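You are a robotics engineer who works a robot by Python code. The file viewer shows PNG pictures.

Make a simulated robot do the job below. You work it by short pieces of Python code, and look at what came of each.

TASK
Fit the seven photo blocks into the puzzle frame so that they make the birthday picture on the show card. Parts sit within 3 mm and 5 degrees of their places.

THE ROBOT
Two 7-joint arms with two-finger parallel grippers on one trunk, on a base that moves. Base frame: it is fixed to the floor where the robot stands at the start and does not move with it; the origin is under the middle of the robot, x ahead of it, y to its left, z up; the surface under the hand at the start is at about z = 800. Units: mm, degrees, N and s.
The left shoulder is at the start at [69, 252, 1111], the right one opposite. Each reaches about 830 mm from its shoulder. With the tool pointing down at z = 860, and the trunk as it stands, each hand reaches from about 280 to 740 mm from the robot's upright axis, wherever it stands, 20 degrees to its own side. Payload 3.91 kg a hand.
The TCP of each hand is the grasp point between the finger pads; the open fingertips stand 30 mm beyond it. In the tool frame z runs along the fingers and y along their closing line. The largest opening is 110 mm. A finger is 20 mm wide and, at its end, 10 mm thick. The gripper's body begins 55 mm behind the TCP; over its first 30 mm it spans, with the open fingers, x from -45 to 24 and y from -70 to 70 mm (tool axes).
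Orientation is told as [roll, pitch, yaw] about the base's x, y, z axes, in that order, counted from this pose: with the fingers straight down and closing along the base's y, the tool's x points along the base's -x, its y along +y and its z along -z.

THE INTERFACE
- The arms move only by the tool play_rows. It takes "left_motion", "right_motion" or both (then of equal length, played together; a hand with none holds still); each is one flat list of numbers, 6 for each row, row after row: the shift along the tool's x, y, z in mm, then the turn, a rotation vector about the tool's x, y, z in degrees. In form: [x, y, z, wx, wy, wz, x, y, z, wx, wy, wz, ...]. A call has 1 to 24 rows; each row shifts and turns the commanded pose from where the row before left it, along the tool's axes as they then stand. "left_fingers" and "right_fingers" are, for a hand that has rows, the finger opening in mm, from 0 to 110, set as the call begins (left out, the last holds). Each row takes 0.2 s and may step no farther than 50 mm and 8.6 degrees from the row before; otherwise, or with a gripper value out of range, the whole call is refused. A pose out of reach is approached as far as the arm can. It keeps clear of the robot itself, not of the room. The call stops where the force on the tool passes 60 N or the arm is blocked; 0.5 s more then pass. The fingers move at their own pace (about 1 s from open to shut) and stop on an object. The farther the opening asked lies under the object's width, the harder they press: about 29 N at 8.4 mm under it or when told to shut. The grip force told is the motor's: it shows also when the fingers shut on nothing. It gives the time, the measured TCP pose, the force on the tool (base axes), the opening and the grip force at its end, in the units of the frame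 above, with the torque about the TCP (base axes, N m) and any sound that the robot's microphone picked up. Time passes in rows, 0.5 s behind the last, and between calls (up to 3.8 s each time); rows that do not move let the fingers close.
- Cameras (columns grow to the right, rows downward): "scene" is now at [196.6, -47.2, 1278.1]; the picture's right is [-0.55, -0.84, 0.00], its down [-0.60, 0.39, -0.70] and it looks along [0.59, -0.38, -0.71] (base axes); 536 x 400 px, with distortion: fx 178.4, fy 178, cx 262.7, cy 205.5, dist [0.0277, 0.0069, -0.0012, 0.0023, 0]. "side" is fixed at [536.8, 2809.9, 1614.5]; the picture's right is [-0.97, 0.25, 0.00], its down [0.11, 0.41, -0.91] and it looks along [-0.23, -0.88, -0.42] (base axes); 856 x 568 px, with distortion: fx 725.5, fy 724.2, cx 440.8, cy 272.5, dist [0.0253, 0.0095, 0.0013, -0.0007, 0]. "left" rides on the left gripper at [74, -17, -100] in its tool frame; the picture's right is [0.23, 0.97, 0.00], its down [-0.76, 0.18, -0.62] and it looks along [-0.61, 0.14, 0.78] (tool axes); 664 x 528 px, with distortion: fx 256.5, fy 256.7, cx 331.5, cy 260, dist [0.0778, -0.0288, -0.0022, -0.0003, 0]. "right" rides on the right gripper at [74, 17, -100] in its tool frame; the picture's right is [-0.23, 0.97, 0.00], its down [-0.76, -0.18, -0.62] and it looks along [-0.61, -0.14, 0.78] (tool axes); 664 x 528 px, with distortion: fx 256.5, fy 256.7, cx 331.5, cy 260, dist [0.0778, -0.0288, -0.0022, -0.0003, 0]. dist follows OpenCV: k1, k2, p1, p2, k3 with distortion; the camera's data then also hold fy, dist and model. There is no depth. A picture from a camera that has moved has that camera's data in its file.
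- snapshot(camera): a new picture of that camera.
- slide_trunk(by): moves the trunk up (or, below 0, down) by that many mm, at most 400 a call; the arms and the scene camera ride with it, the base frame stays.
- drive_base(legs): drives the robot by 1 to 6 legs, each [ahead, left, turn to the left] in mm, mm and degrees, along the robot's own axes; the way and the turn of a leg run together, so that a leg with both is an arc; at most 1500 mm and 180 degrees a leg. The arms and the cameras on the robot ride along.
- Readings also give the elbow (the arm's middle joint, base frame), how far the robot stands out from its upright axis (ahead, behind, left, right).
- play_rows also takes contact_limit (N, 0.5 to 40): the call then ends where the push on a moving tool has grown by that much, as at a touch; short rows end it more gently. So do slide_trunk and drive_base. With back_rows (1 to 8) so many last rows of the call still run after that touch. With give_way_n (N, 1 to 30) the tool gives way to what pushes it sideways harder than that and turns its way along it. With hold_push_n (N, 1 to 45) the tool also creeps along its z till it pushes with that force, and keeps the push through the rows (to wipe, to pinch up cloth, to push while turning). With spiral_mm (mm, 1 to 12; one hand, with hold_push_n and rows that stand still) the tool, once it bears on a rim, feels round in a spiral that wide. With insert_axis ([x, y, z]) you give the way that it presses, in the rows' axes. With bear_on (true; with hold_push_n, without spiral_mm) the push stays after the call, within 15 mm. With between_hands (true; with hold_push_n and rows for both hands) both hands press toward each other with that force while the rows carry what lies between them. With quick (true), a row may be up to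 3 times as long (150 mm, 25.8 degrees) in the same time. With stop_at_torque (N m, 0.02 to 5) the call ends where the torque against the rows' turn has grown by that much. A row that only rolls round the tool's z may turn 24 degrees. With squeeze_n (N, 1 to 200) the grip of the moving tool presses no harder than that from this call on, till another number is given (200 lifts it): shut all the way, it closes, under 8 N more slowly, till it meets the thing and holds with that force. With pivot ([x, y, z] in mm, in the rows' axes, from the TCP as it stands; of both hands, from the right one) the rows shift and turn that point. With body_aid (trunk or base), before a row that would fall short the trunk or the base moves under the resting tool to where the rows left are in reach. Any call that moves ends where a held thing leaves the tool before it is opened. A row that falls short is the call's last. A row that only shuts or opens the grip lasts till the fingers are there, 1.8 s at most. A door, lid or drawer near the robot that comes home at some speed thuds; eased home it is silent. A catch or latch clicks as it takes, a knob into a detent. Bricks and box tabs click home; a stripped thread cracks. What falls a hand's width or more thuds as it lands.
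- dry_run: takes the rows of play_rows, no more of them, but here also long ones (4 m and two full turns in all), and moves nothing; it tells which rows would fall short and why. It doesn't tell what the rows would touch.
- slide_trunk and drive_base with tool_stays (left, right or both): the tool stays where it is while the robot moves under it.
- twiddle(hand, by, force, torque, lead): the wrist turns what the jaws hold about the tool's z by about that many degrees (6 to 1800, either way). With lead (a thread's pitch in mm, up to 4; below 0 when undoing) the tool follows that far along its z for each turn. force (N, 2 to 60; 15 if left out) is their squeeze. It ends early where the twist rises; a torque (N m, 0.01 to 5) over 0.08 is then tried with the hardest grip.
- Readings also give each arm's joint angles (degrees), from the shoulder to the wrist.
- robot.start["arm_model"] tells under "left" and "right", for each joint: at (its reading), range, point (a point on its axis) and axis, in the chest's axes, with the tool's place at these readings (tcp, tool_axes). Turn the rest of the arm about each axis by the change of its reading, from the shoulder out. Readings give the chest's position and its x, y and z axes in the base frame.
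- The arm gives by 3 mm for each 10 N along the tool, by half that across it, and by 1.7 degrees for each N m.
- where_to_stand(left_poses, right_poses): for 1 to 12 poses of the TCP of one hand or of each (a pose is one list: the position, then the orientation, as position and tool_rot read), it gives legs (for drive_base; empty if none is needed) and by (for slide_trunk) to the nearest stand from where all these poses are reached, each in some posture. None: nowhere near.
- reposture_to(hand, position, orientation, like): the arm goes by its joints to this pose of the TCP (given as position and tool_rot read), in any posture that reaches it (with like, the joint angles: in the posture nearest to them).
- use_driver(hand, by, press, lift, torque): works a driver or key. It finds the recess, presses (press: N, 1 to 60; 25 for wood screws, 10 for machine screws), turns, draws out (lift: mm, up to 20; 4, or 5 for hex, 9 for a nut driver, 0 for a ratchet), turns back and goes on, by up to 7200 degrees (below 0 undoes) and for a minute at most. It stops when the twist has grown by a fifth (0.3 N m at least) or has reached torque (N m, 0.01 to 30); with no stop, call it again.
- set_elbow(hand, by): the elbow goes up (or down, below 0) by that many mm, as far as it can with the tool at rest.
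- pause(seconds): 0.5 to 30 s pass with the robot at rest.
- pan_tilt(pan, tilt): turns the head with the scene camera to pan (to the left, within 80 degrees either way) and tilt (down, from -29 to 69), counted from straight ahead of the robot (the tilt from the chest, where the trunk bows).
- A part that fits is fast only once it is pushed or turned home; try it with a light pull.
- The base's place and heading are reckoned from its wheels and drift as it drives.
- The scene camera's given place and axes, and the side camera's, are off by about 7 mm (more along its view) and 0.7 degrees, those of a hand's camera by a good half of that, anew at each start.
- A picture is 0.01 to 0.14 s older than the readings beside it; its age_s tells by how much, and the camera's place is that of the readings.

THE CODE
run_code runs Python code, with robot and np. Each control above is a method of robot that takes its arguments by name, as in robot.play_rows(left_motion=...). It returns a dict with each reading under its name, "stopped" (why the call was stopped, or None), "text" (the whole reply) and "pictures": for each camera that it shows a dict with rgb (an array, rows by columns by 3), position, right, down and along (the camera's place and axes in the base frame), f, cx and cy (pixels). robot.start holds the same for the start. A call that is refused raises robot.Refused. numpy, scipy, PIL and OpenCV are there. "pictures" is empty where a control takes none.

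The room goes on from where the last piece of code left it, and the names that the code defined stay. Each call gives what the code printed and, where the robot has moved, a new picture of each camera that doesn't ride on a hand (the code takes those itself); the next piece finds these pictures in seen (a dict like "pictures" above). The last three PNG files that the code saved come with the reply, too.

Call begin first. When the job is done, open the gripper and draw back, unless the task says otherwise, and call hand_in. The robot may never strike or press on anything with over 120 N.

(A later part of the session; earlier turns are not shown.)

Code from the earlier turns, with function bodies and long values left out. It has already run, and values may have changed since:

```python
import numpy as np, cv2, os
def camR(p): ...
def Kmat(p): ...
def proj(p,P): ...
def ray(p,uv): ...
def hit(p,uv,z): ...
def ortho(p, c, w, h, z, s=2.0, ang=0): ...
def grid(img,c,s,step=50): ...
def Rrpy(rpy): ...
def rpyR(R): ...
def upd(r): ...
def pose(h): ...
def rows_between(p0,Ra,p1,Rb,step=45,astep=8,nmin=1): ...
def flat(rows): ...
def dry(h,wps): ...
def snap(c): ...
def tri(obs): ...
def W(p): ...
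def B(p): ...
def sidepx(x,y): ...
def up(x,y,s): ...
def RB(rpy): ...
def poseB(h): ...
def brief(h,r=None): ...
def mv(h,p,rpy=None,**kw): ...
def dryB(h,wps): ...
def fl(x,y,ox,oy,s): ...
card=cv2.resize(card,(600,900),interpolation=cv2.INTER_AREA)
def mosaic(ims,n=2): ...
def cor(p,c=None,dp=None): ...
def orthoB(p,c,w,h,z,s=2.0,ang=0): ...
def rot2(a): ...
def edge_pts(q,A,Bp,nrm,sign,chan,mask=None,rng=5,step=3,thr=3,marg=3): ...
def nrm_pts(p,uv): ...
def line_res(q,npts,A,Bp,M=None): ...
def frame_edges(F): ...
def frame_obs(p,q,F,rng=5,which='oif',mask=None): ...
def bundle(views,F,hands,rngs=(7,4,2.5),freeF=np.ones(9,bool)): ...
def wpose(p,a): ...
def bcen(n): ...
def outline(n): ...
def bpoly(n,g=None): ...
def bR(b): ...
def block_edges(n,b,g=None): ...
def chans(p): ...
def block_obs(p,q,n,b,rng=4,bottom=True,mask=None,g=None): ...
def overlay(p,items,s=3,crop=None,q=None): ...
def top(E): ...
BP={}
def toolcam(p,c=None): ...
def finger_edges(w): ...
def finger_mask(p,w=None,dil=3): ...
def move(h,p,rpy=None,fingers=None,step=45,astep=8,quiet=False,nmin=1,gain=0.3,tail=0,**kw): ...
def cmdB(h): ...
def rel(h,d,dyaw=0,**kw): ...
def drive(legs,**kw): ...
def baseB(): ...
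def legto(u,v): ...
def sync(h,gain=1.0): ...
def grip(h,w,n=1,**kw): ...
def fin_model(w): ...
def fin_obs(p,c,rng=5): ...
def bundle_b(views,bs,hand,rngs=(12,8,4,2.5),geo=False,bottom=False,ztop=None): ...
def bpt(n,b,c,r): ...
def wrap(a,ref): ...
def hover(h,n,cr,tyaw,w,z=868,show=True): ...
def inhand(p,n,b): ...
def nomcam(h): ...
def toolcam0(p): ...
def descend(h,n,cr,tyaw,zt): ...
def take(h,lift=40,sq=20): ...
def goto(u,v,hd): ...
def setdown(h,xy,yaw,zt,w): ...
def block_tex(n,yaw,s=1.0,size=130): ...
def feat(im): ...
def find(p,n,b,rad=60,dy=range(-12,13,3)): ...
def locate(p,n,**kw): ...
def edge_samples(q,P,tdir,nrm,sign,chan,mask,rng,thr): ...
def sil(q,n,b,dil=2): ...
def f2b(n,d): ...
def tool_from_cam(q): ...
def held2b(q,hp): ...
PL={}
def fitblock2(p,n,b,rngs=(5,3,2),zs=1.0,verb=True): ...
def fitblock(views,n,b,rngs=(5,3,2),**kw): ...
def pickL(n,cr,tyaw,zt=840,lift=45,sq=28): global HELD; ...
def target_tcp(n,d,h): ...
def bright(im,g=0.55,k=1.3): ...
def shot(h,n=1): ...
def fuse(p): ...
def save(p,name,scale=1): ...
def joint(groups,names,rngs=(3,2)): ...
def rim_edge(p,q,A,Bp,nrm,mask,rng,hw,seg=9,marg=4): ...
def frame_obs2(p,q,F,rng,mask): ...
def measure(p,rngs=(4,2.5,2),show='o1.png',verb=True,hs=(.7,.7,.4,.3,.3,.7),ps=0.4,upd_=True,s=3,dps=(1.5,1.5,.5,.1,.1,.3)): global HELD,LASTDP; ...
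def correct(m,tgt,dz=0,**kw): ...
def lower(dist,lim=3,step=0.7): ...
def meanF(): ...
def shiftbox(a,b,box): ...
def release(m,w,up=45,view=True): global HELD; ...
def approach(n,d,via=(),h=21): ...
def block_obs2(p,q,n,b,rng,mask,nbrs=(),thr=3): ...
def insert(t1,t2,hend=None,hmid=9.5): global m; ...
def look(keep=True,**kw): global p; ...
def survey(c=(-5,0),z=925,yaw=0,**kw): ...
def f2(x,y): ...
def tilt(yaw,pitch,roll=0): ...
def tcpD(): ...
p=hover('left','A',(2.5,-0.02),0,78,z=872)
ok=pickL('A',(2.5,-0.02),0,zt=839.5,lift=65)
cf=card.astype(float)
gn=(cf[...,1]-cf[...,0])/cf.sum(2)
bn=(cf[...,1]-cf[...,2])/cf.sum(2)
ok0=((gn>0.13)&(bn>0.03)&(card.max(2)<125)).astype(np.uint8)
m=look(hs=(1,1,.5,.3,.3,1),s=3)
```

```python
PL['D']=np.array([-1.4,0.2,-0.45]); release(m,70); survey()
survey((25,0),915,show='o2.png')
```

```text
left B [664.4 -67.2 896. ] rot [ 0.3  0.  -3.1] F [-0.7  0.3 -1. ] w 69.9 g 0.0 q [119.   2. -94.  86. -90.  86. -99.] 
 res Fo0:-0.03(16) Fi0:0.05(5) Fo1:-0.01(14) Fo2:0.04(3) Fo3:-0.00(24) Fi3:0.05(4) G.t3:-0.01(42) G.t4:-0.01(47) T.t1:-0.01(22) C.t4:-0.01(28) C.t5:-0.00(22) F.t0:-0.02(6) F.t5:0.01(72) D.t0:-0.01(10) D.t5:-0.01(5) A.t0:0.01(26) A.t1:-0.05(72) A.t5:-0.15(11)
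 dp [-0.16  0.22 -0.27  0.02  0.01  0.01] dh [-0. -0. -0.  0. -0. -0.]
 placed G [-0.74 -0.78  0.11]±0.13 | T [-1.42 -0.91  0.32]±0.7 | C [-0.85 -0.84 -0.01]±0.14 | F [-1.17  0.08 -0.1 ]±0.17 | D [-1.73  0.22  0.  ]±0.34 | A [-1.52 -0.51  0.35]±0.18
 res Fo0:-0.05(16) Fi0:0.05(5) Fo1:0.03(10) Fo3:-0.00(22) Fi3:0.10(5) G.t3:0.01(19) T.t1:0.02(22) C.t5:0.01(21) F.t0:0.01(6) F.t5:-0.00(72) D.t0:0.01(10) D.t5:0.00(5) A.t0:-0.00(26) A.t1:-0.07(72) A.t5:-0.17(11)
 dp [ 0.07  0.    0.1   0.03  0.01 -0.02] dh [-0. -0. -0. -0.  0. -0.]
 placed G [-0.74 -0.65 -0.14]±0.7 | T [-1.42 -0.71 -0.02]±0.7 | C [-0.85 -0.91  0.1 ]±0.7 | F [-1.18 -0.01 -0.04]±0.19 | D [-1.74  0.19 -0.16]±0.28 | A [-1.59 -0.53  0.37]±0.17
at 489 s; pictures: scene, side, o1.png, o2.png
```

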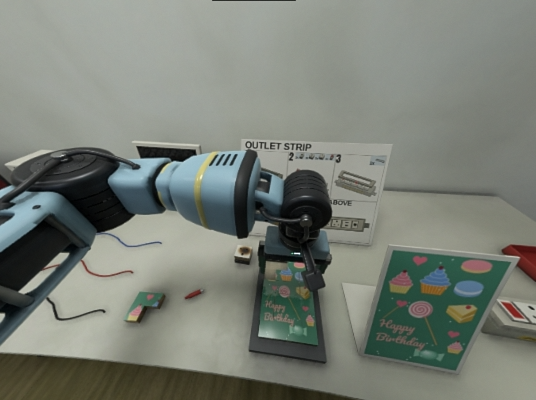

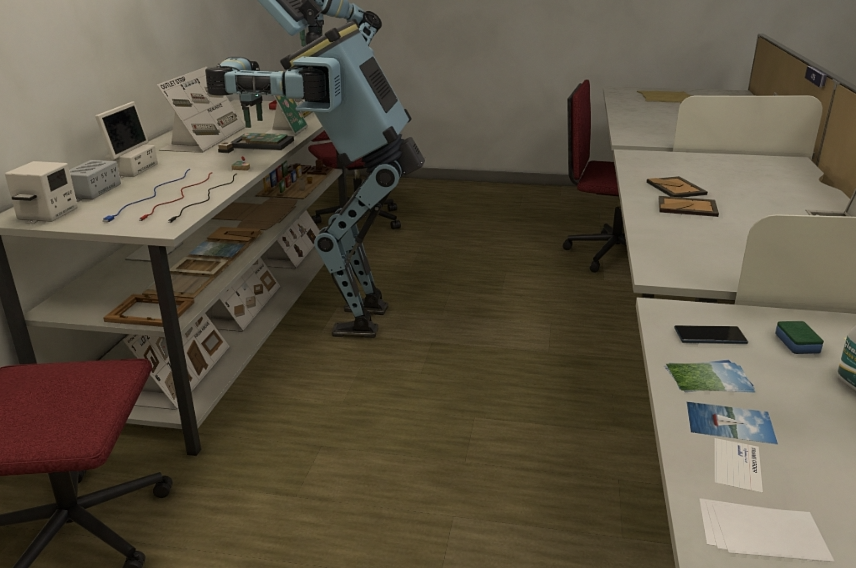

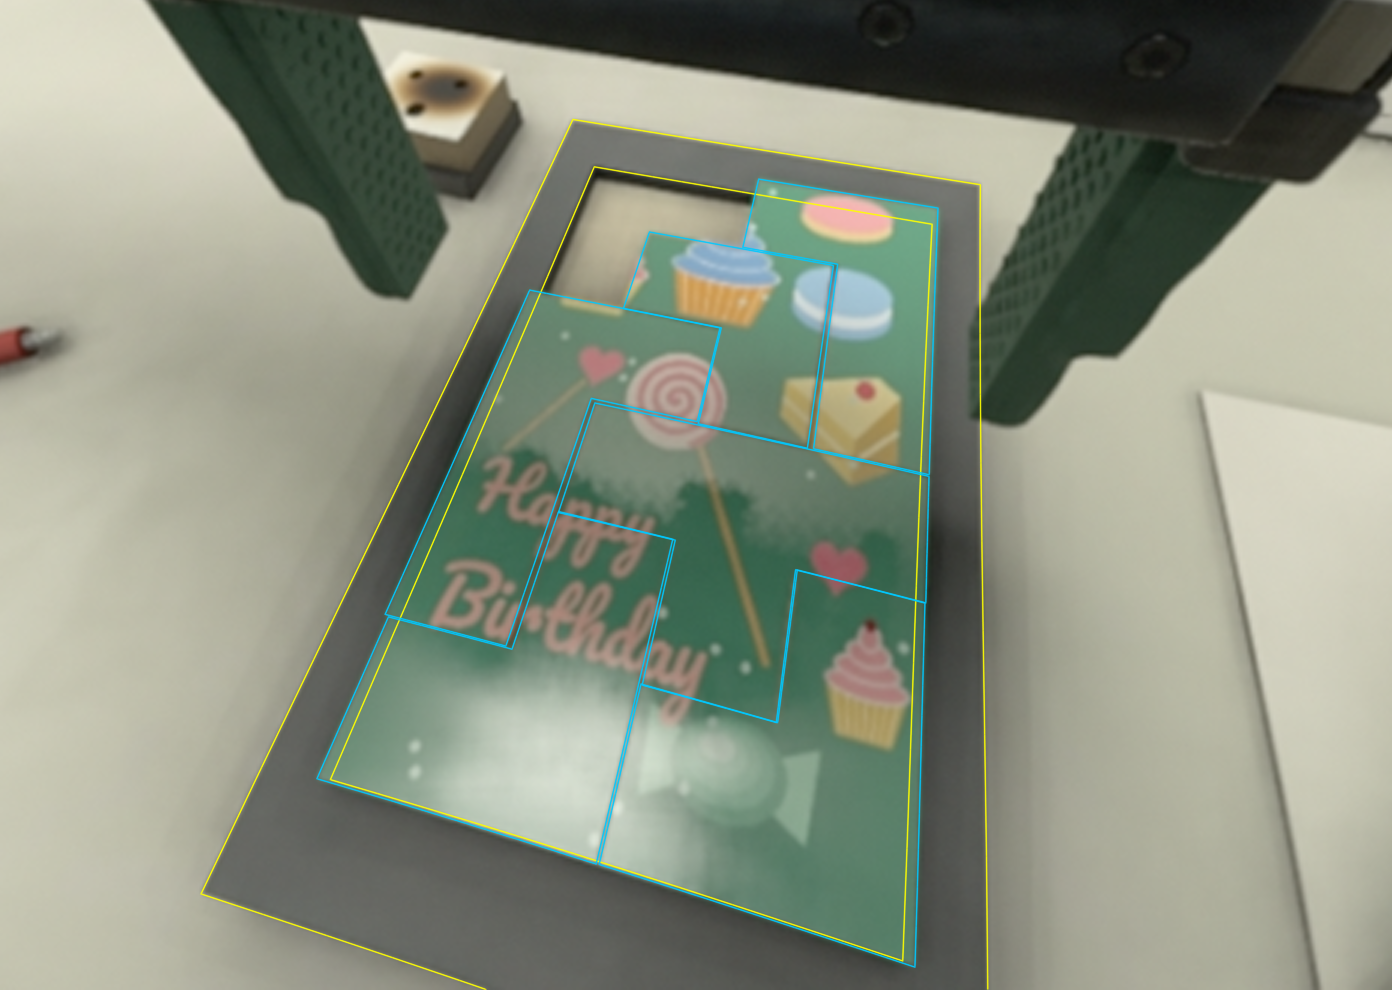

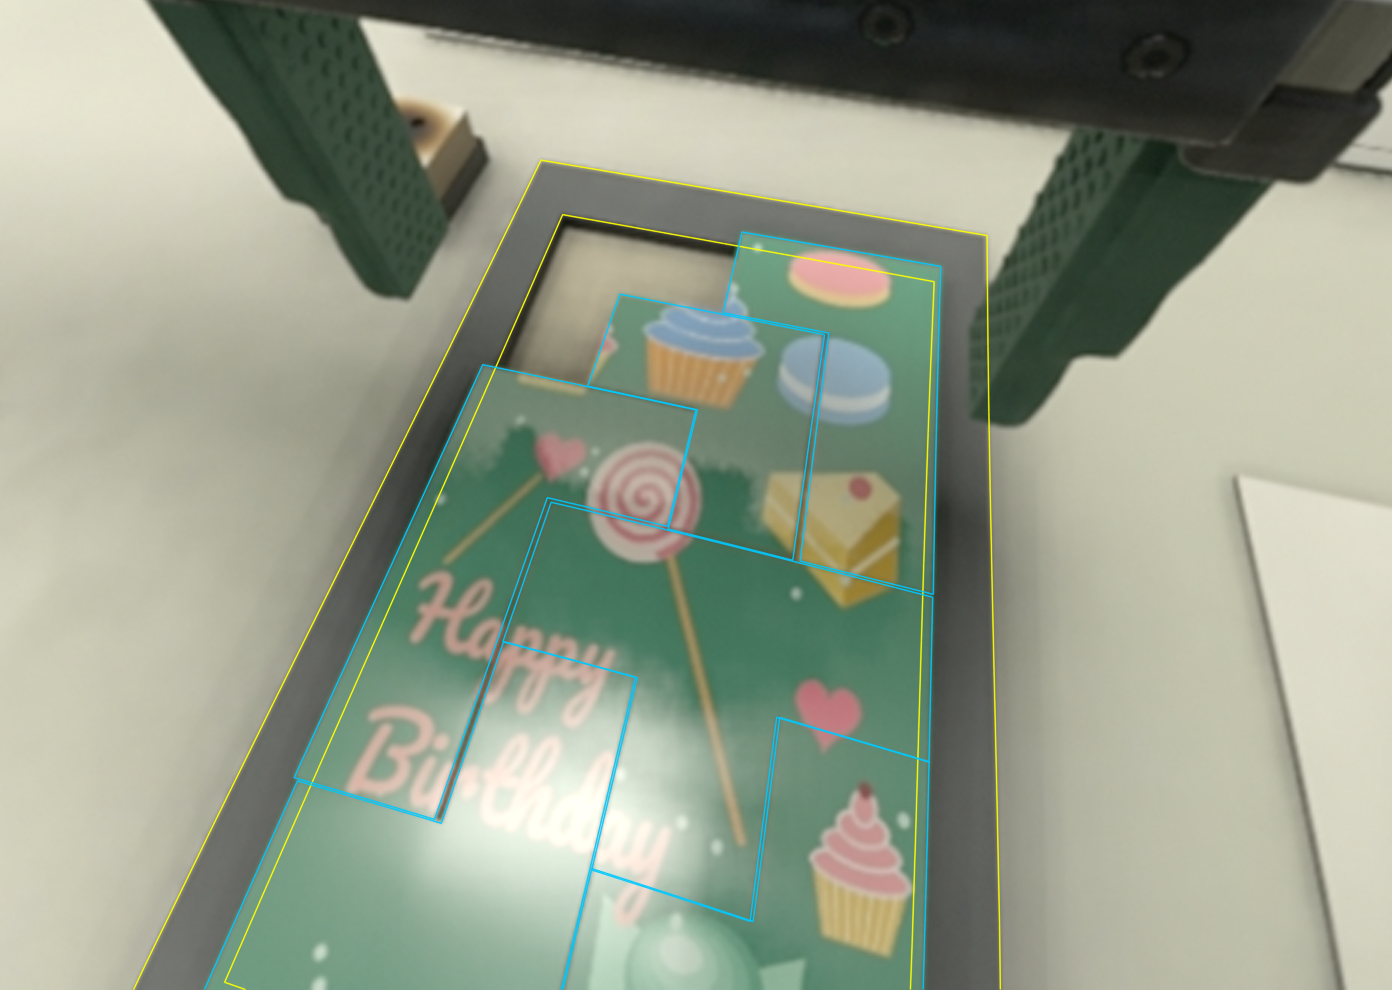

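```python
mv('left',(590,200,930),(0,0,-2),fingers=80,step=40,quiet=True)
mv('left',(570,300,905),(0,0,-1),tail=1,step=30)
p=shot('left',2); locate(p,'E',rad=25,dy=range(-4,5,2))
p=hover('left','E',(0.5,0.03),0,78,z=872)
ok=descend('left','E',(0.5,0.03),0,842.5)
for i in range(2):
    p=shot('left',4); b=fitblock2(p,'E',np.r_[BP['E'][:2],817.8,BP['E'][3]],zs=2); t,R=inhand(p,'E',b); print(t.round(2))
    if abs(t[2]-24.3)<0.45: break
    rel('left',(0,0,0.8*(24.3-t[2])),gain=0,tail=2,step=0.3)
```

```text
left B [569.9 300.1 903.2] rot [ 0.  -0.1 -1.2] F [-0.7  0.1  0.5] w 80.5 g 0.0 q [ 116.   72.  -92.  135.  -94.   87. -117.] 
find E [  0.8  550.14 302.94  -1.38]
E [550.97 302.51 818.09  -1.2 ] {'t0': (0.02, 44), 't1': (-0.03, 10), 't2': (0.06, 13), 't4': (-0.07, 5), 't5': (-0.01, 47)}
left B [563.8 303.6 873.1] rot [ 0.  -0.1 -1.2] F [-0.9  0.3 -0.8] w 77.8 g 0.1 q [ 112.   72.  -94.  135.  -99.   84. -117.] 
E [550.79 302.63 817.66  -1.17] {'t0': (0.11, 44), 't1': (0.01, 10), 't2': (0.12, 13), 't4': (-0.01, 5), 't5': (-0.02, 47)}
every row is in reach
left B [566.3 301.3 842.2] rot [ 0.   0.  -1.2] F [0.6 0.5 0.6] w 77.8 g 0.0 q [ 110.   70.  -98.  133. -104.   80. -116.] 
E [550.34 303.18 817.15  -1.13] {'t0': (0.15, 44), 't1': (-0.04, 10), 't2': (0.2, 13), 't4': (-0.07, 5), 't5': (-0.03, 47)}
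grip point in tool [ 1.5  1.3 24.7]
E [550.32 303.14 817.18  -1.17] {'t0': (0.15, 44), 't1': (-0.04, 10), 't2': (0.25, 13), 't4': (-0.06, 5), 't5': (-0.06, 47)}
[15.6   1.25 24.68]
at 495 s; pictures: scene, side, o1.png
```

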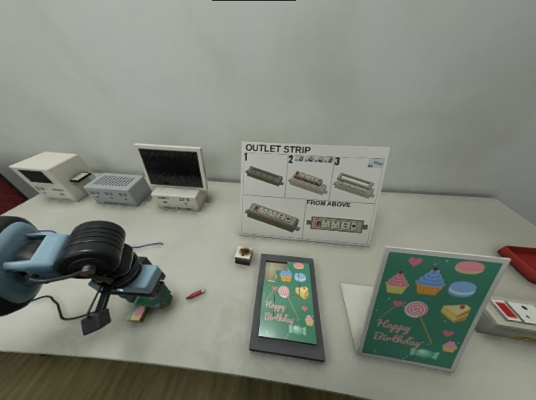

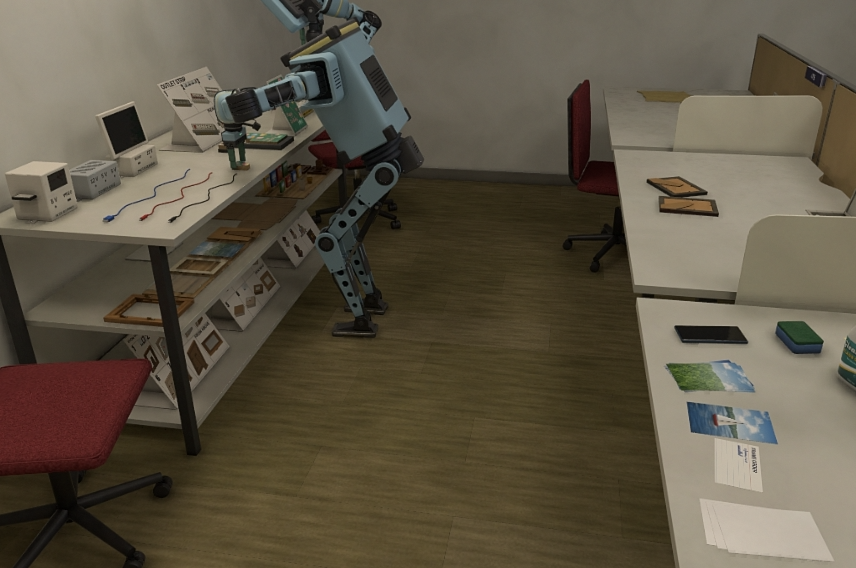

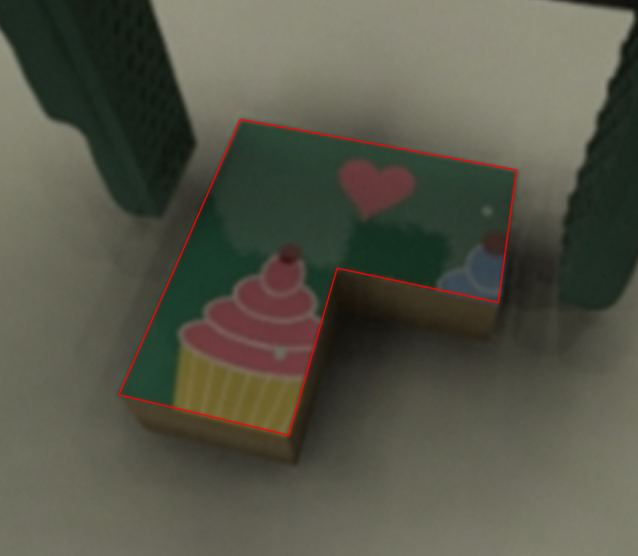

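```python
r=grip('left',0,1,squeeze_n=24); grip('left',0,1); brief('left',r)
p0_=shot('left',4); b=fitblock2(p0_,'E',np.r_[BP['E'][:2],817.3,BP['E'][3]],zs=0.5); t,R=inhand(p0_,'E',b); HELD=('E',t,R); print(t.round(2))
rel('left',(0,0,12),step=2,tail=2); r=upd(robot.pause(seconds=1.5))
p=shot('left',4); bh=held2b(cor(p),HELD[1:]); b2=fitblock2(p,'E',bh[:4],zs=2); print(inhand(p,'E',b2)[0].round(2))
save(mosaic([bright(x['rgb'])[::-1,::-1][230:430,230:420] for x in(p0_,p)]),'o1.png',4)
```

```text
left B [566.2 301.2 842.2] rot [ 0.   0.  -1.2] F [0.5 0.6 0.7] w 58.4 g 22.1 q [ 110.   70.  -98.  133. -104.   80. -116.] 
E [550.44 302.32 816.96  -1.01] {'t0': (0.1, 44), 't2': (0.15, 13), 't4': (-0.06, 5), 't5': (-0.01, 24)}
[15.42  0.45 24.92]
left B [566.1 301.6 854.9] rot [ 0.   0.  -1.2] F [0.3 0.7 0.6] w 58.4 g 22.3 q [ 111.   71.  -97.  134. -102.   82. -116.] 
E [550.86 302.55 829.65  -0.93] {'t0': (0.06, 44), 't2': (0.19, 13), 't4': (-0.08, 5), 't5': (-0.01, 25)}
[15.27  0.56 25.23]
at 500 s; pictures: scene, side, o1.png
```

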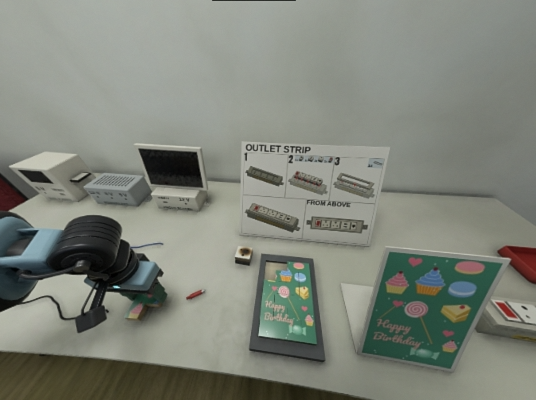

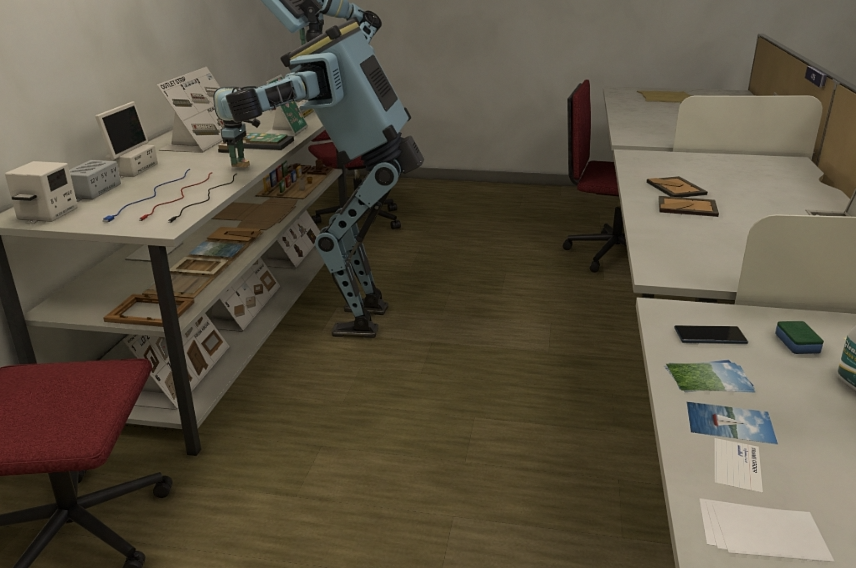

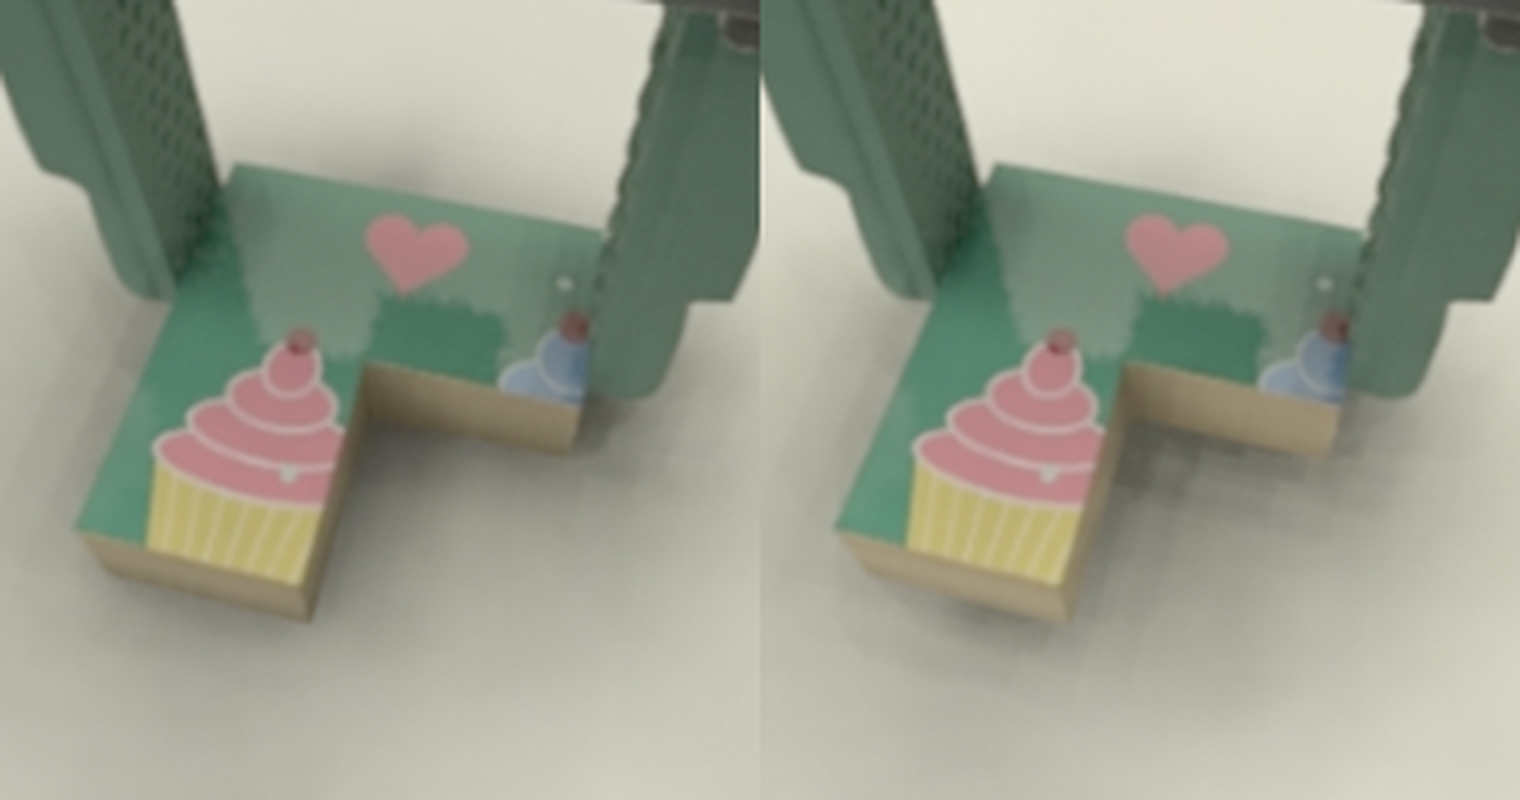

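```python
rel('left',(0,0,50),step=10,quiet=True)
m=approach('E',(0.4,1.5,0),via=[((620,60,905),(0,0,-3))],h=23)
```

```text
left B [668.9  -6.7 877.7] rot [-0.1  0.2 -3.1] F [-0.1 -0.2  0.4] w 58.4 g 21.7 q [ 115.   12.  -93.   94.  -94.   87. -100.] 
 res Fo0:-0.08(3) Fo1:-0.01(11) Fo3:0.00(7) F.t0:0.02(6) F.t5:0.02(45) D.t0:-0.01(9) A.t0:0.02(12) A.t1:0.01(72) Ht0:0.06(44) Ht2:0.10(13) Ht4:-0.06(5) Ht5:0.01(25)
 dp [-0.15  0.79  0.47  0.04  0.04 -0.04] dh [ 0.13  0.12 -0.04 -0.1   0.31 -0.04]
 placed G [-0.74 -0.65 -0.14]±0.15 | T [-1.42 -0.71 -0.02]±0.15 | C [-0.85 -0.91  0.1 ]±0.15 | F [-1.35 -0.06 -0.1 ]±0.17 | D [-1.66  0.19 -0.19]±0.15 | A [-1.65 -0.4   0.2 ]±0.11
 HELD E dx,dy,h,yaw,roll,pitch [ 0.68 -0.81 23.4   0.13  0.05  0.48] sd [0.33 0.26 0.46 0.21 0.32 0.37]
at 506 s; pictures: scene, side, o1.png
```

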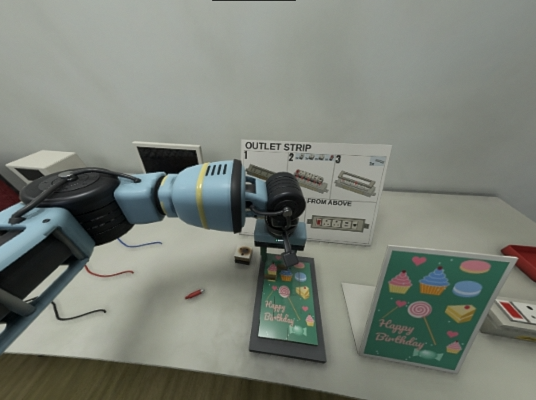

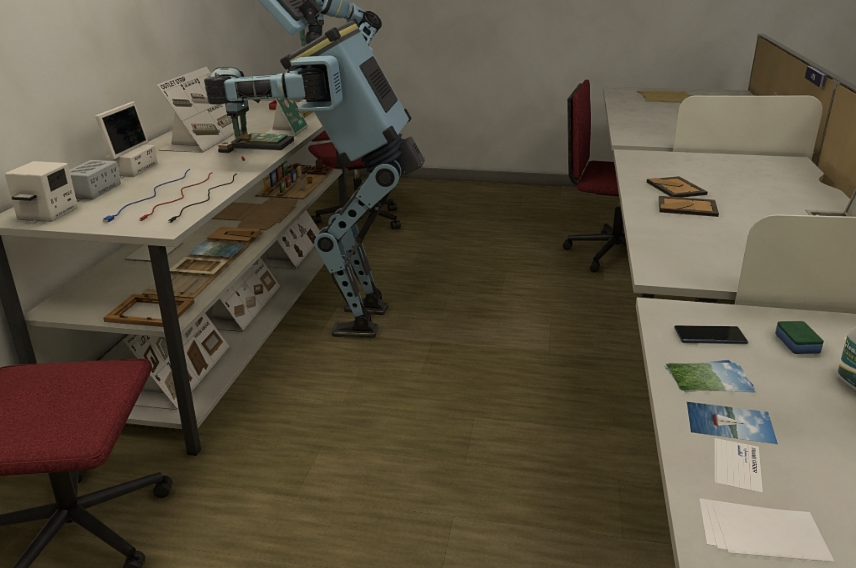

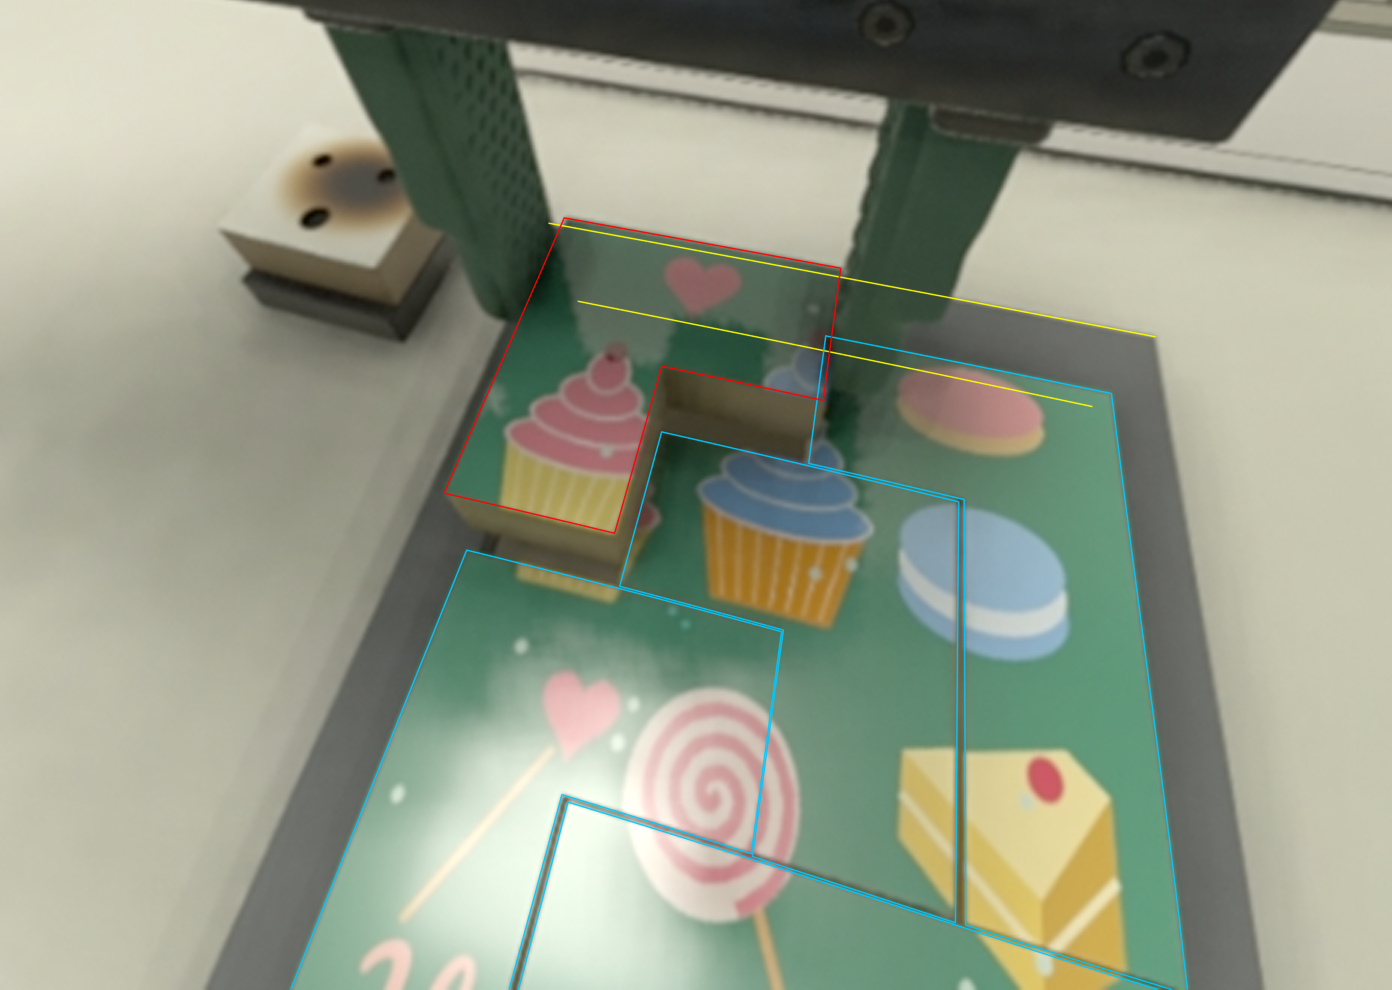

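```python
correct(m,(0.3,1.4,0),dz=-2.5); m=look(show=None,verb=False)
if m[1]>0.6 and m[0]>-0.6:
    r=lower(m[2]-9.5,step=0.8); m=look(show=None,verb=False)
    if not r['stopped']:
        for i in range(4):
            t2=np.array([-0.6,-0.3,0]); cur=m[[0,1,3]]
            if -1.2<m[0]<0.0 and -0.8<m[1]<0.1 and abs(m[3])<0.35: break
            correct(m,cur+(0.75 if i==0 else 0.55)*(t2-cur),step=0.3,tail=2); f=meanF(); m=look(show=None,verb=False)
m=look()
```

```text
placed G [-0.74 -0.65 -0.14]±0.15 | T [-1.42 -0.71 -0.02]±0.15 | C [-0.85 -0.91  0.1 ]±0.15 | F [-1.36 -0.07 -0.08]±0.17 | D [-1.69  0.19 -0.18]±0.15 | A [-1.64 -0.39  0.19]±0.1
 HELD E dx,dy,h,yaw,roll,pitch [ 0.17  1.79 20.53  0.21  0.19  0.56] sd [0.25 0.19 0.33 0.2  0.34 0.25]
left B [668.9  -4.1 864.7] rot [-0.1  0.2 -3.1] F [ 0.1 -0.6 -0.5] w 58.4 g 22.2 q [ 114.   12.  -94.   94.  -95.   86. -100.] 
  went 11.0 of 11.0 
 placed G [-0.74 -0.65 -0.14]±0.15 | T [-1.42 -0.71 -0.02]±0.15 | C [-0.85 -0.91  0.1 ]±0.15 | F [-1.18 -0.08 -0.08]±0.15 | D [-1.74  0.19 -0.16]±0.15 | A [-1.73 -0.36  0.2 ]±0.13
 HELD E dx,dy,h,yaw,roll,pitch [ 0.69  1.96 10.8   0.09  0.19 -0.13] sd [0.41 0.29 0.53 0.2  0.29 0.45]
 meanF [-0.12  0.12 -0.18] M [-0.03 -0.   -0.02]
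 placed G [-0.74 -0.65 -0.14]±0.15 | T [-1.42 -0.71 -0.02]±0.15 | C [-0.85 -0.91  0.1 ]±0.15 | F [-1.18 -0.08 -0.08]±0.15 | D [-1.74  0.19 -0.16]±0.15 | A [-1.73 -0.37  0.2 ]±0.13
 HELD E dx,dy,h,yaw,roll,pitch [ 0.14  1.24 10.9   0.06  0.12 -0.2 ] sd [0.29 0.19 0.31 0.19 0.3  0.25]
 meanF [-0.26  0.24 -0.21] M [-0.02  0.02  0.  ]
 placed G [-0.74 -0.65 -0.14]±0.15 | T [-1.42 -0.71 -0.02]±0.15 | C [-0.85 -0.91  0.1 ]±0.15 | F [-1.18 -0.09 -0.07]±0.15 | D [-1.74  0.19 -0.16]±0.15 | A [-1.69 -0.39  0.2 ]±0.13
 HELD E dx,dy,h,yaw,roll,pitch [-0.69  1.08 10.84 -0.03  0.15 -0.31] sd [0.25 0.19 0.31 0.19 0.29 0.26]
 meanF [ 0.31  0.01 -0.54] M [-0.02  0.04  0.  ]
 placed G [-0.74 -0.65 -0.14]±0.15 | T [-1.42 -0.71 -0.02]±0.15 | C [-0.85 -0.91  0.1 ]±0.15 | F [-1.18 -0.09 -0.09]±0.15 | D [-1.74  0.19 -0.16]±0.15 | A [-1.68 -0.39  0.21]±0.13
 HELD E dx,dy,h,yaw,roll,pitch [-0.52  0.09  9.77 -0.03  0.11 -0.36] sd [0.24 0.18 0.31 0.19 0.29 0.25]
 res Fo0:-0.00(9) Fo1:0.01(11) Fo3:0.00(10) F.t5:0.02(45) A.t0:0.01(12) A.t1:0.01(72) Ht0:0.01(44) Ht2:-0.02(13) Ht4:0.04(5) Ht5:0.01(24)
 dp [ 0.52 -0.47 -0.19  0.04  0.02  0.19] dh [-0.01  0.03  0.04  0.06 -0.01 -0.01]
 placed G [-0.74 -0.65 -0.14]±0.15 | T [-1.42 -0.71 -0.02]±0.15 | C [-0.85 -0.91  0.1 ]±0.15 | F [-1.18 -0.1  -0.08]±0.15 | D [-1.74  0.19 -0.16]±0.15 | A [-1.68 -0.4   0.2 ]±0.13
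 HELD E dx,dy,h,yaw,roll,pitch [-0.48  0.09  9.71 -0.04  0.05 -0.37] sd [0.24 0.19 0.3  0.19 0.29 0.24]
at 518 s; pictures: scene, side, o1.png
```

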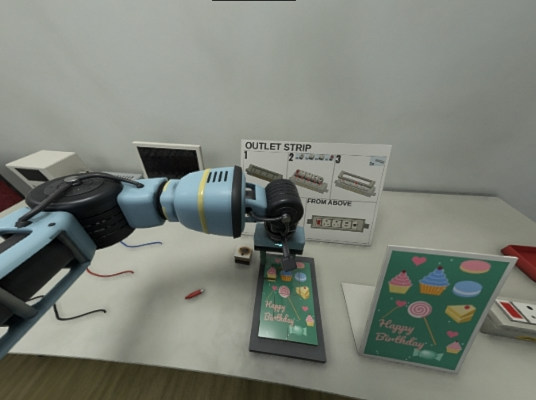

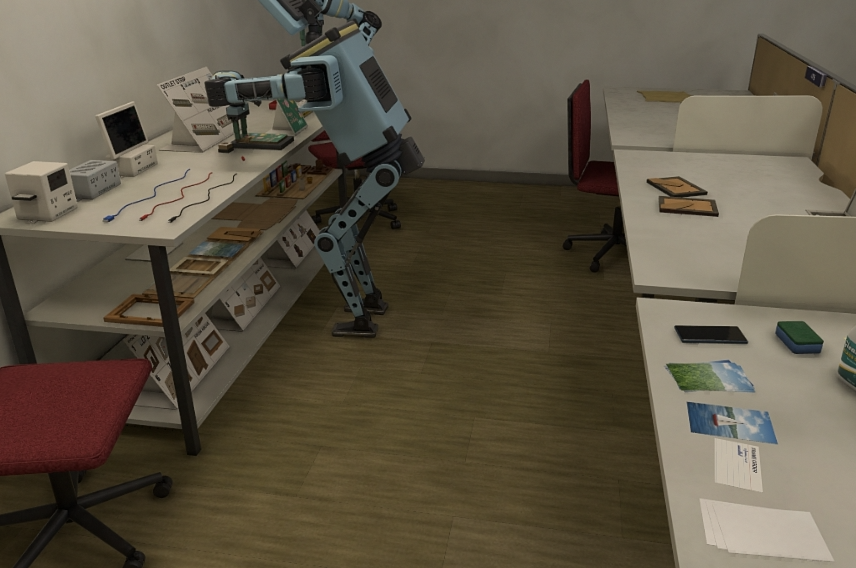

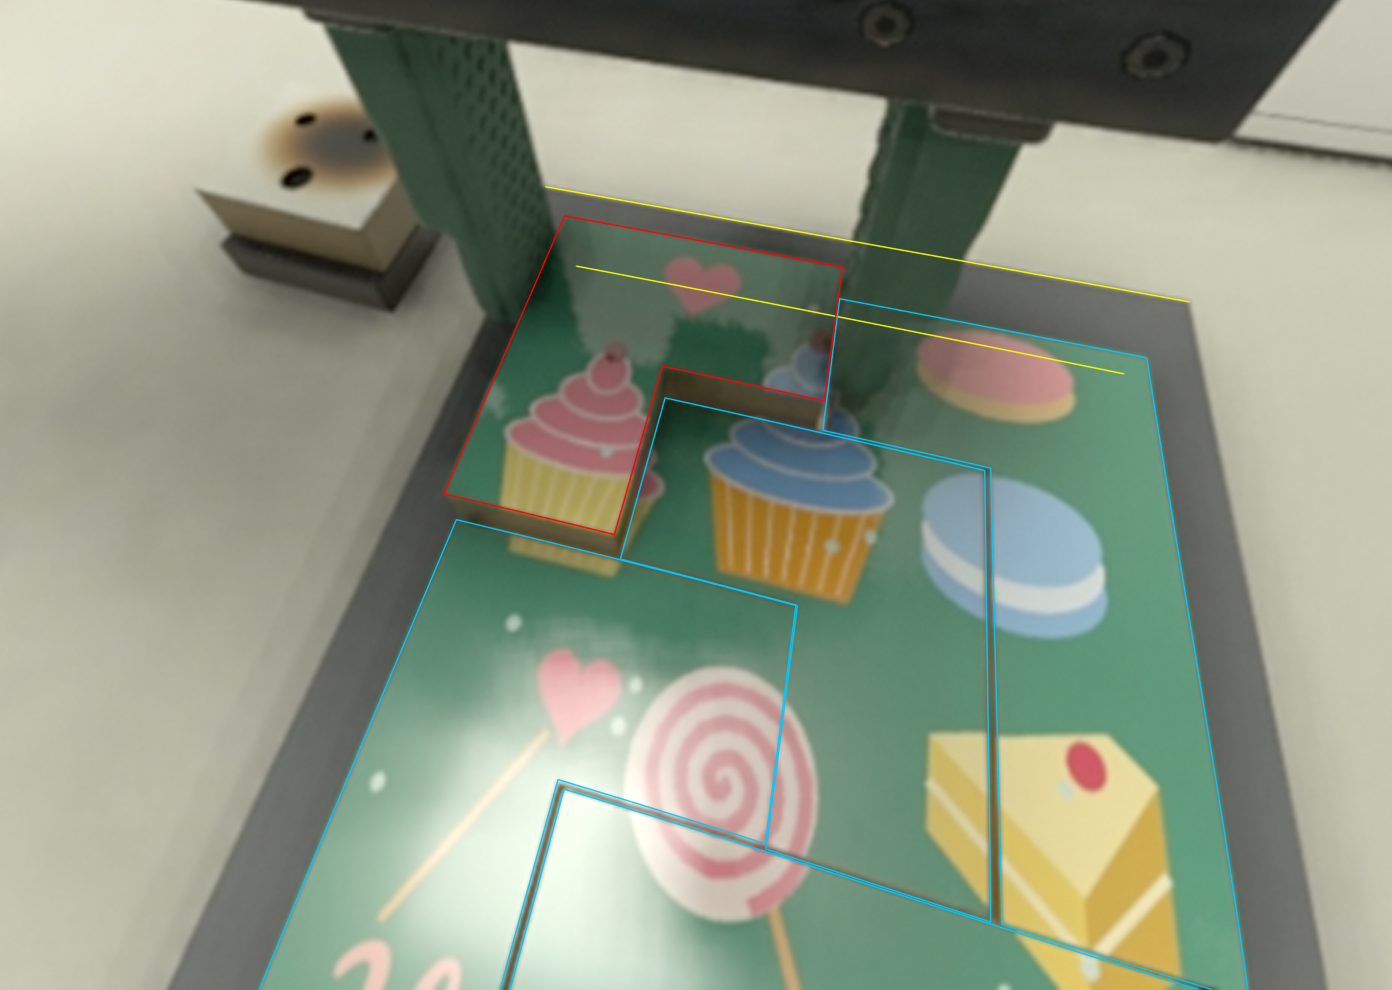

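```python
correct(m,(-0.55,-0.25,m[3]),step=0.2,tail=1)
r=lower(8,step=0.4,lim=2.5); f=meanF(); m=look()
```

```text
left B [667.8  -5.6 861.3] rot [-0.   0.2 -3.1] F [-0.1  1.4 -0.2] w 58.4 g 21.8 q [ 114.   12.  -94.   94.  -95.   85. -100.] 
  went 3.2 of 8 stopped in row 11 (left hand): the force on the tool changed
 meanF [ 0.12  0.55 -0.22] M [ 0.02 -0.   -0.02]
 res Fo0:-0.01(10) Fo1:0.01(11) Fo3:-0.00(10) F.t5:0.02(45) A.t0:0.01(12) A.t1:-0.02(71) Ht0:-0.01(43) Ht2:0.00(13) Ht5:-0.01(24)
 dp [ 0.54 -0.42 -0.73  0.01  0.03  0.2 ] dh [-0.01  0.03 -0.02 -0.02 -0.03 -0.05]
 placed G [-0.74 -0.65 -0.14]±0.15 | T [-1.42 -0.71 -0.02]±0.15 | C [-0.85 -0.91  0.1 ]±0.15 | F [-1.18 -0.09 -0.08]±0.15 | D [-1.74  0.19 -0.16]±0.15 | A [-1.66 -0.6  -0.06]±0.12
 HELD E dx,dy,h,yaw,roll,pitch [-0.28 -0.96  5.93  0.02  0.05 -0.39] sd [0.27 0.18 0.35 0.25 0.29 0.24]
at 523 s; pictures: scene, side, o1.png
```

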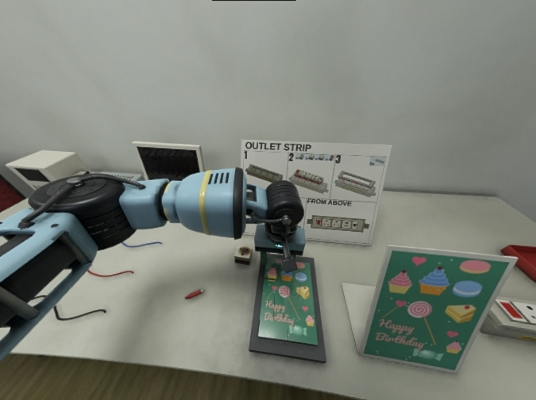

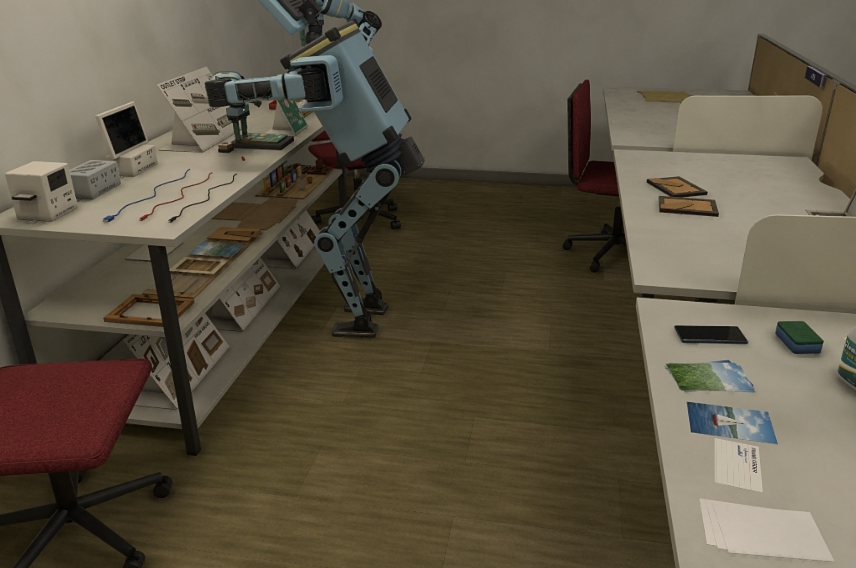

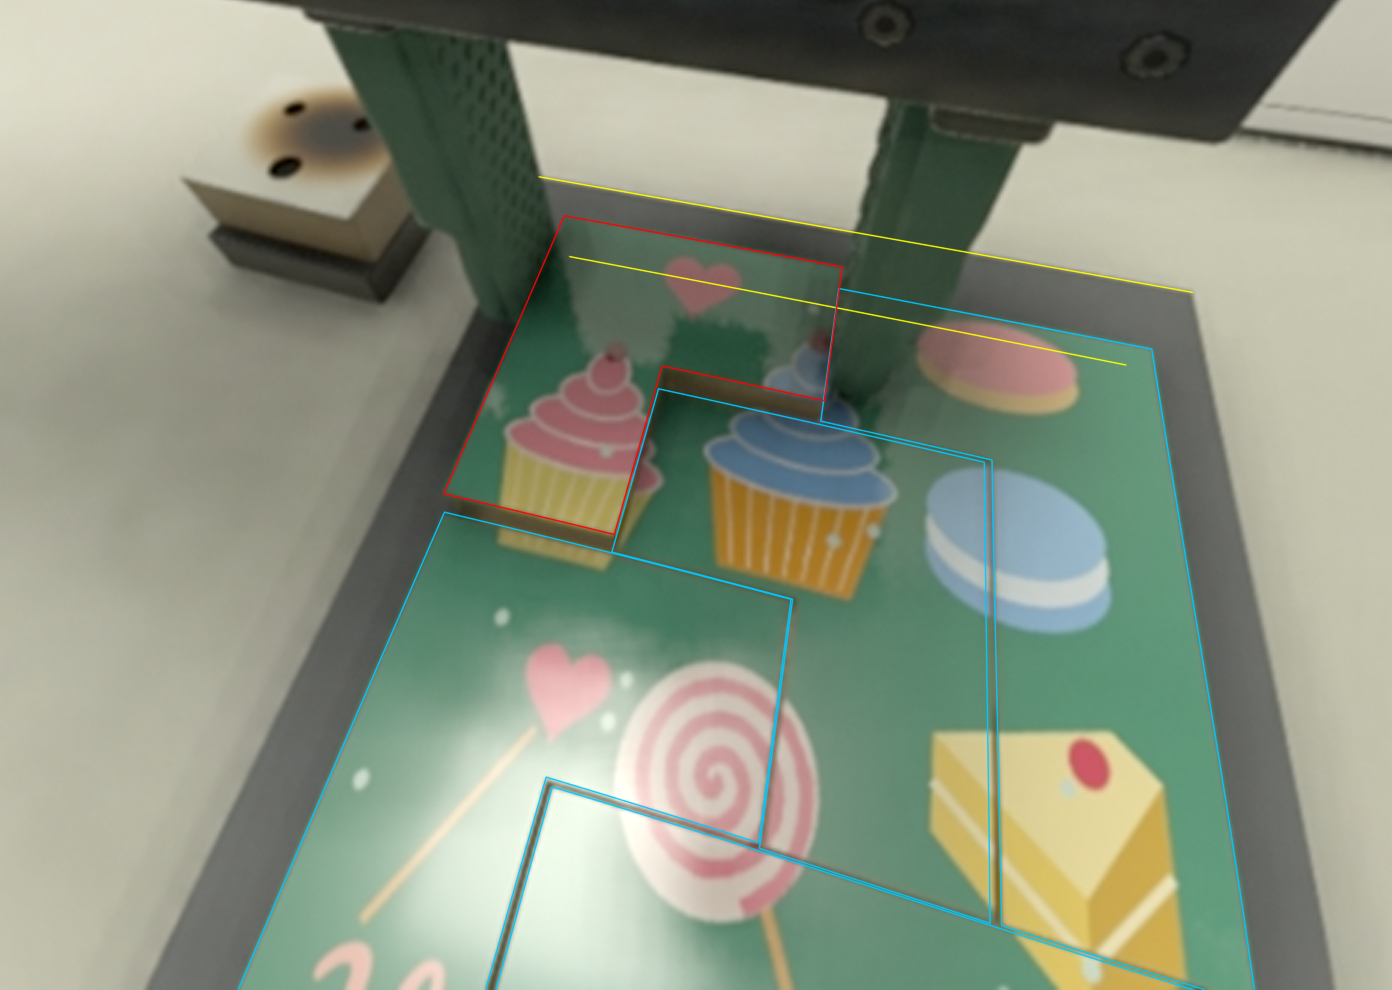

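```python
correct(m,(m[0]-0.1,m[1]+0.35,m[3]),step=0.2,tail=2); f=meanF()
r=lower(4,step=0.3,lim=3); f=meanF(); m=look(show=None)
```

```text
meanF [ 0.1   0.34 -0.31] M [0.01 0.04 0.02]
left B [667.5  -6.7 858.9] rot [-0.1  0.2 -3.1] F [0.2 0.4 0.9] w 58.4 g 22.0 q [ 114.   12.  -94.   94.  -96.   85. -100.] 
  went 2.4 of 4 stopped in row 12 (left hand): the force on the tool changed
 meanF [0.12 0.17 0.66] M [ 0.01  0.01 -0.01]
 res Fo0:-0.01(10) Fo1:-0.00(11) Fo3:0.01(10) F.t5:0.01(45) A.t0:0.04(12) A.t1:-0.01(71) Ht0:-0.01(44) Ht2:0.01(13) Ht5:0.00(24)
 dp [ 0.71 -0.25  0.59  0.01  0.02  0.19] dh [ 0.04 -0.   -0.03  0.01 -0.04 -0.09]
 placed G [-0.74 -0.65 -0.14]±0.15 | T [-1.42 -0.71 -0.02]±0.15 | C [-0.85 -0.91  0.1 ]±0.15 | F [-1.18 -0.11 -0.09]±0.15 | D [-1.74  0.19 -0.16]±0.15 | A [-1.7  -0.52 -0.06]±0.13
 HELD E dx,dy,h,yaw,roll,pitch [-0.17 -0.89  5.4   0.1   0.01 -0.44] sd [0.27 0.18 0.35 0.25 0.28 0.24]
at 528 s; pictures: scene, side
```

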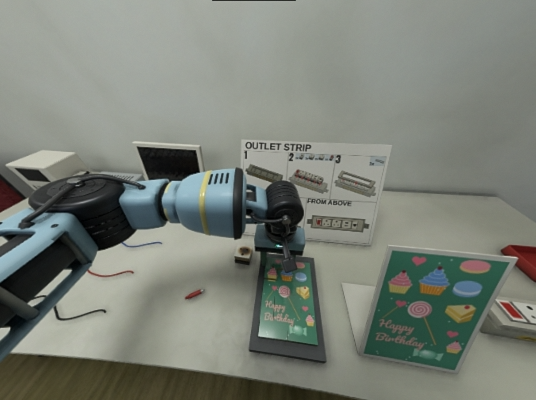

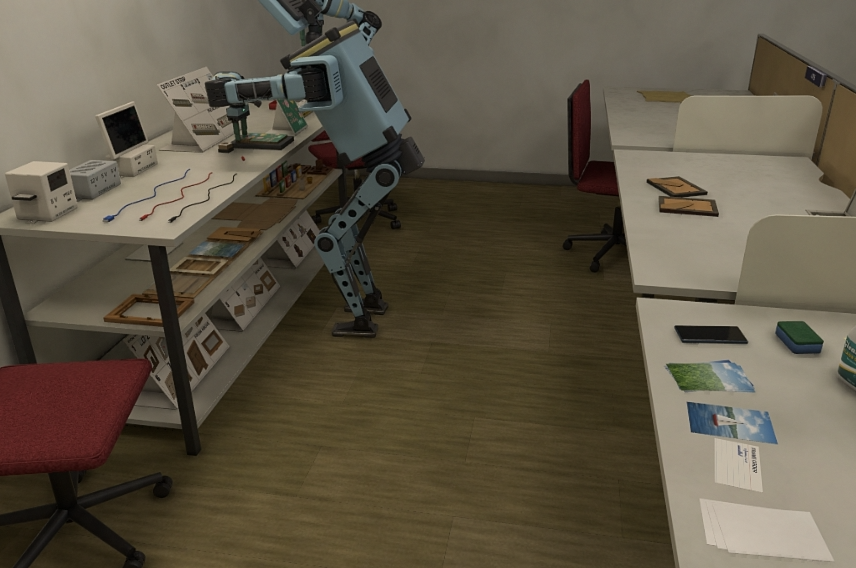

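```python
rel('left',(0,0,0.5),gain=0,step=0.25,tail=2,quiet=True); meanF()
r=grip('left',65,4,squeeze_n=200); print([l for l in r['text'].split('\n') if 'sound' in l or 'heard' in l or 'stop' in l]); brief('left',r)
pE=shot('left',4); PL['E']=np.array([m[0],m[1],m[3]]); HELD=None; PL['D'][1]=-0.5
rel('left',(0,0,12),step=3,gain=0,quiet=True); rel('left',(0,0,35),step=12,quiet=True)
save(bright(pE['rgb'],0.7,1.3)[::-1,::-1][200:528,130:560].copy(),'o2.png',3)
survey()
```

```text
meanF [-0.07  0.03 -0.21] M [ 0.01  0.04 -0.01]
[]
left B [666.4  -6.8 860.8] rot [-0.1  0.2 -3.1] F [-0.4  0.4 -0.1] w 64.5 g 0.1 q [ 114.   12.  -94.   94.  -95.   85. -100.] 
 res Fo0:-0.05(16) Fo1:0.07(14) Fo2:-0.01(3) Fo3:0.02(24) G.t3:-0.01(42) G.t4:-0.02(47) T.t1:-0.05(22) C.t4:0.01(45) C.t5:0.01(22) F.t5:-0.02(72) A.t0:0.01(26) A.t1:0.01(72) E.t0:0.07(44) E.t5:0.01(47)
 dp [-0.08  0.47  0.11  0.    0.04 -0.04] dh [-0. -0. -0.  0. -0. -0.]
 placed G [-0.79 -0.78  0.09]±0.14 | T [-1.42 -0.97  0.16]±0.7 | C [-0.87 -0.86  0.05]±0.13 | F [-1.18  0.03 -0.06]±0.7 | D [-1.74 -0.5  -0.16]±0.7 | A [-1.62 -0.89 -0.1 ]±0.19 | E [-0.37 -1.24 -0.17]±0.19
at 535 s; pictures: scene, side, o2.png, o1.png
```

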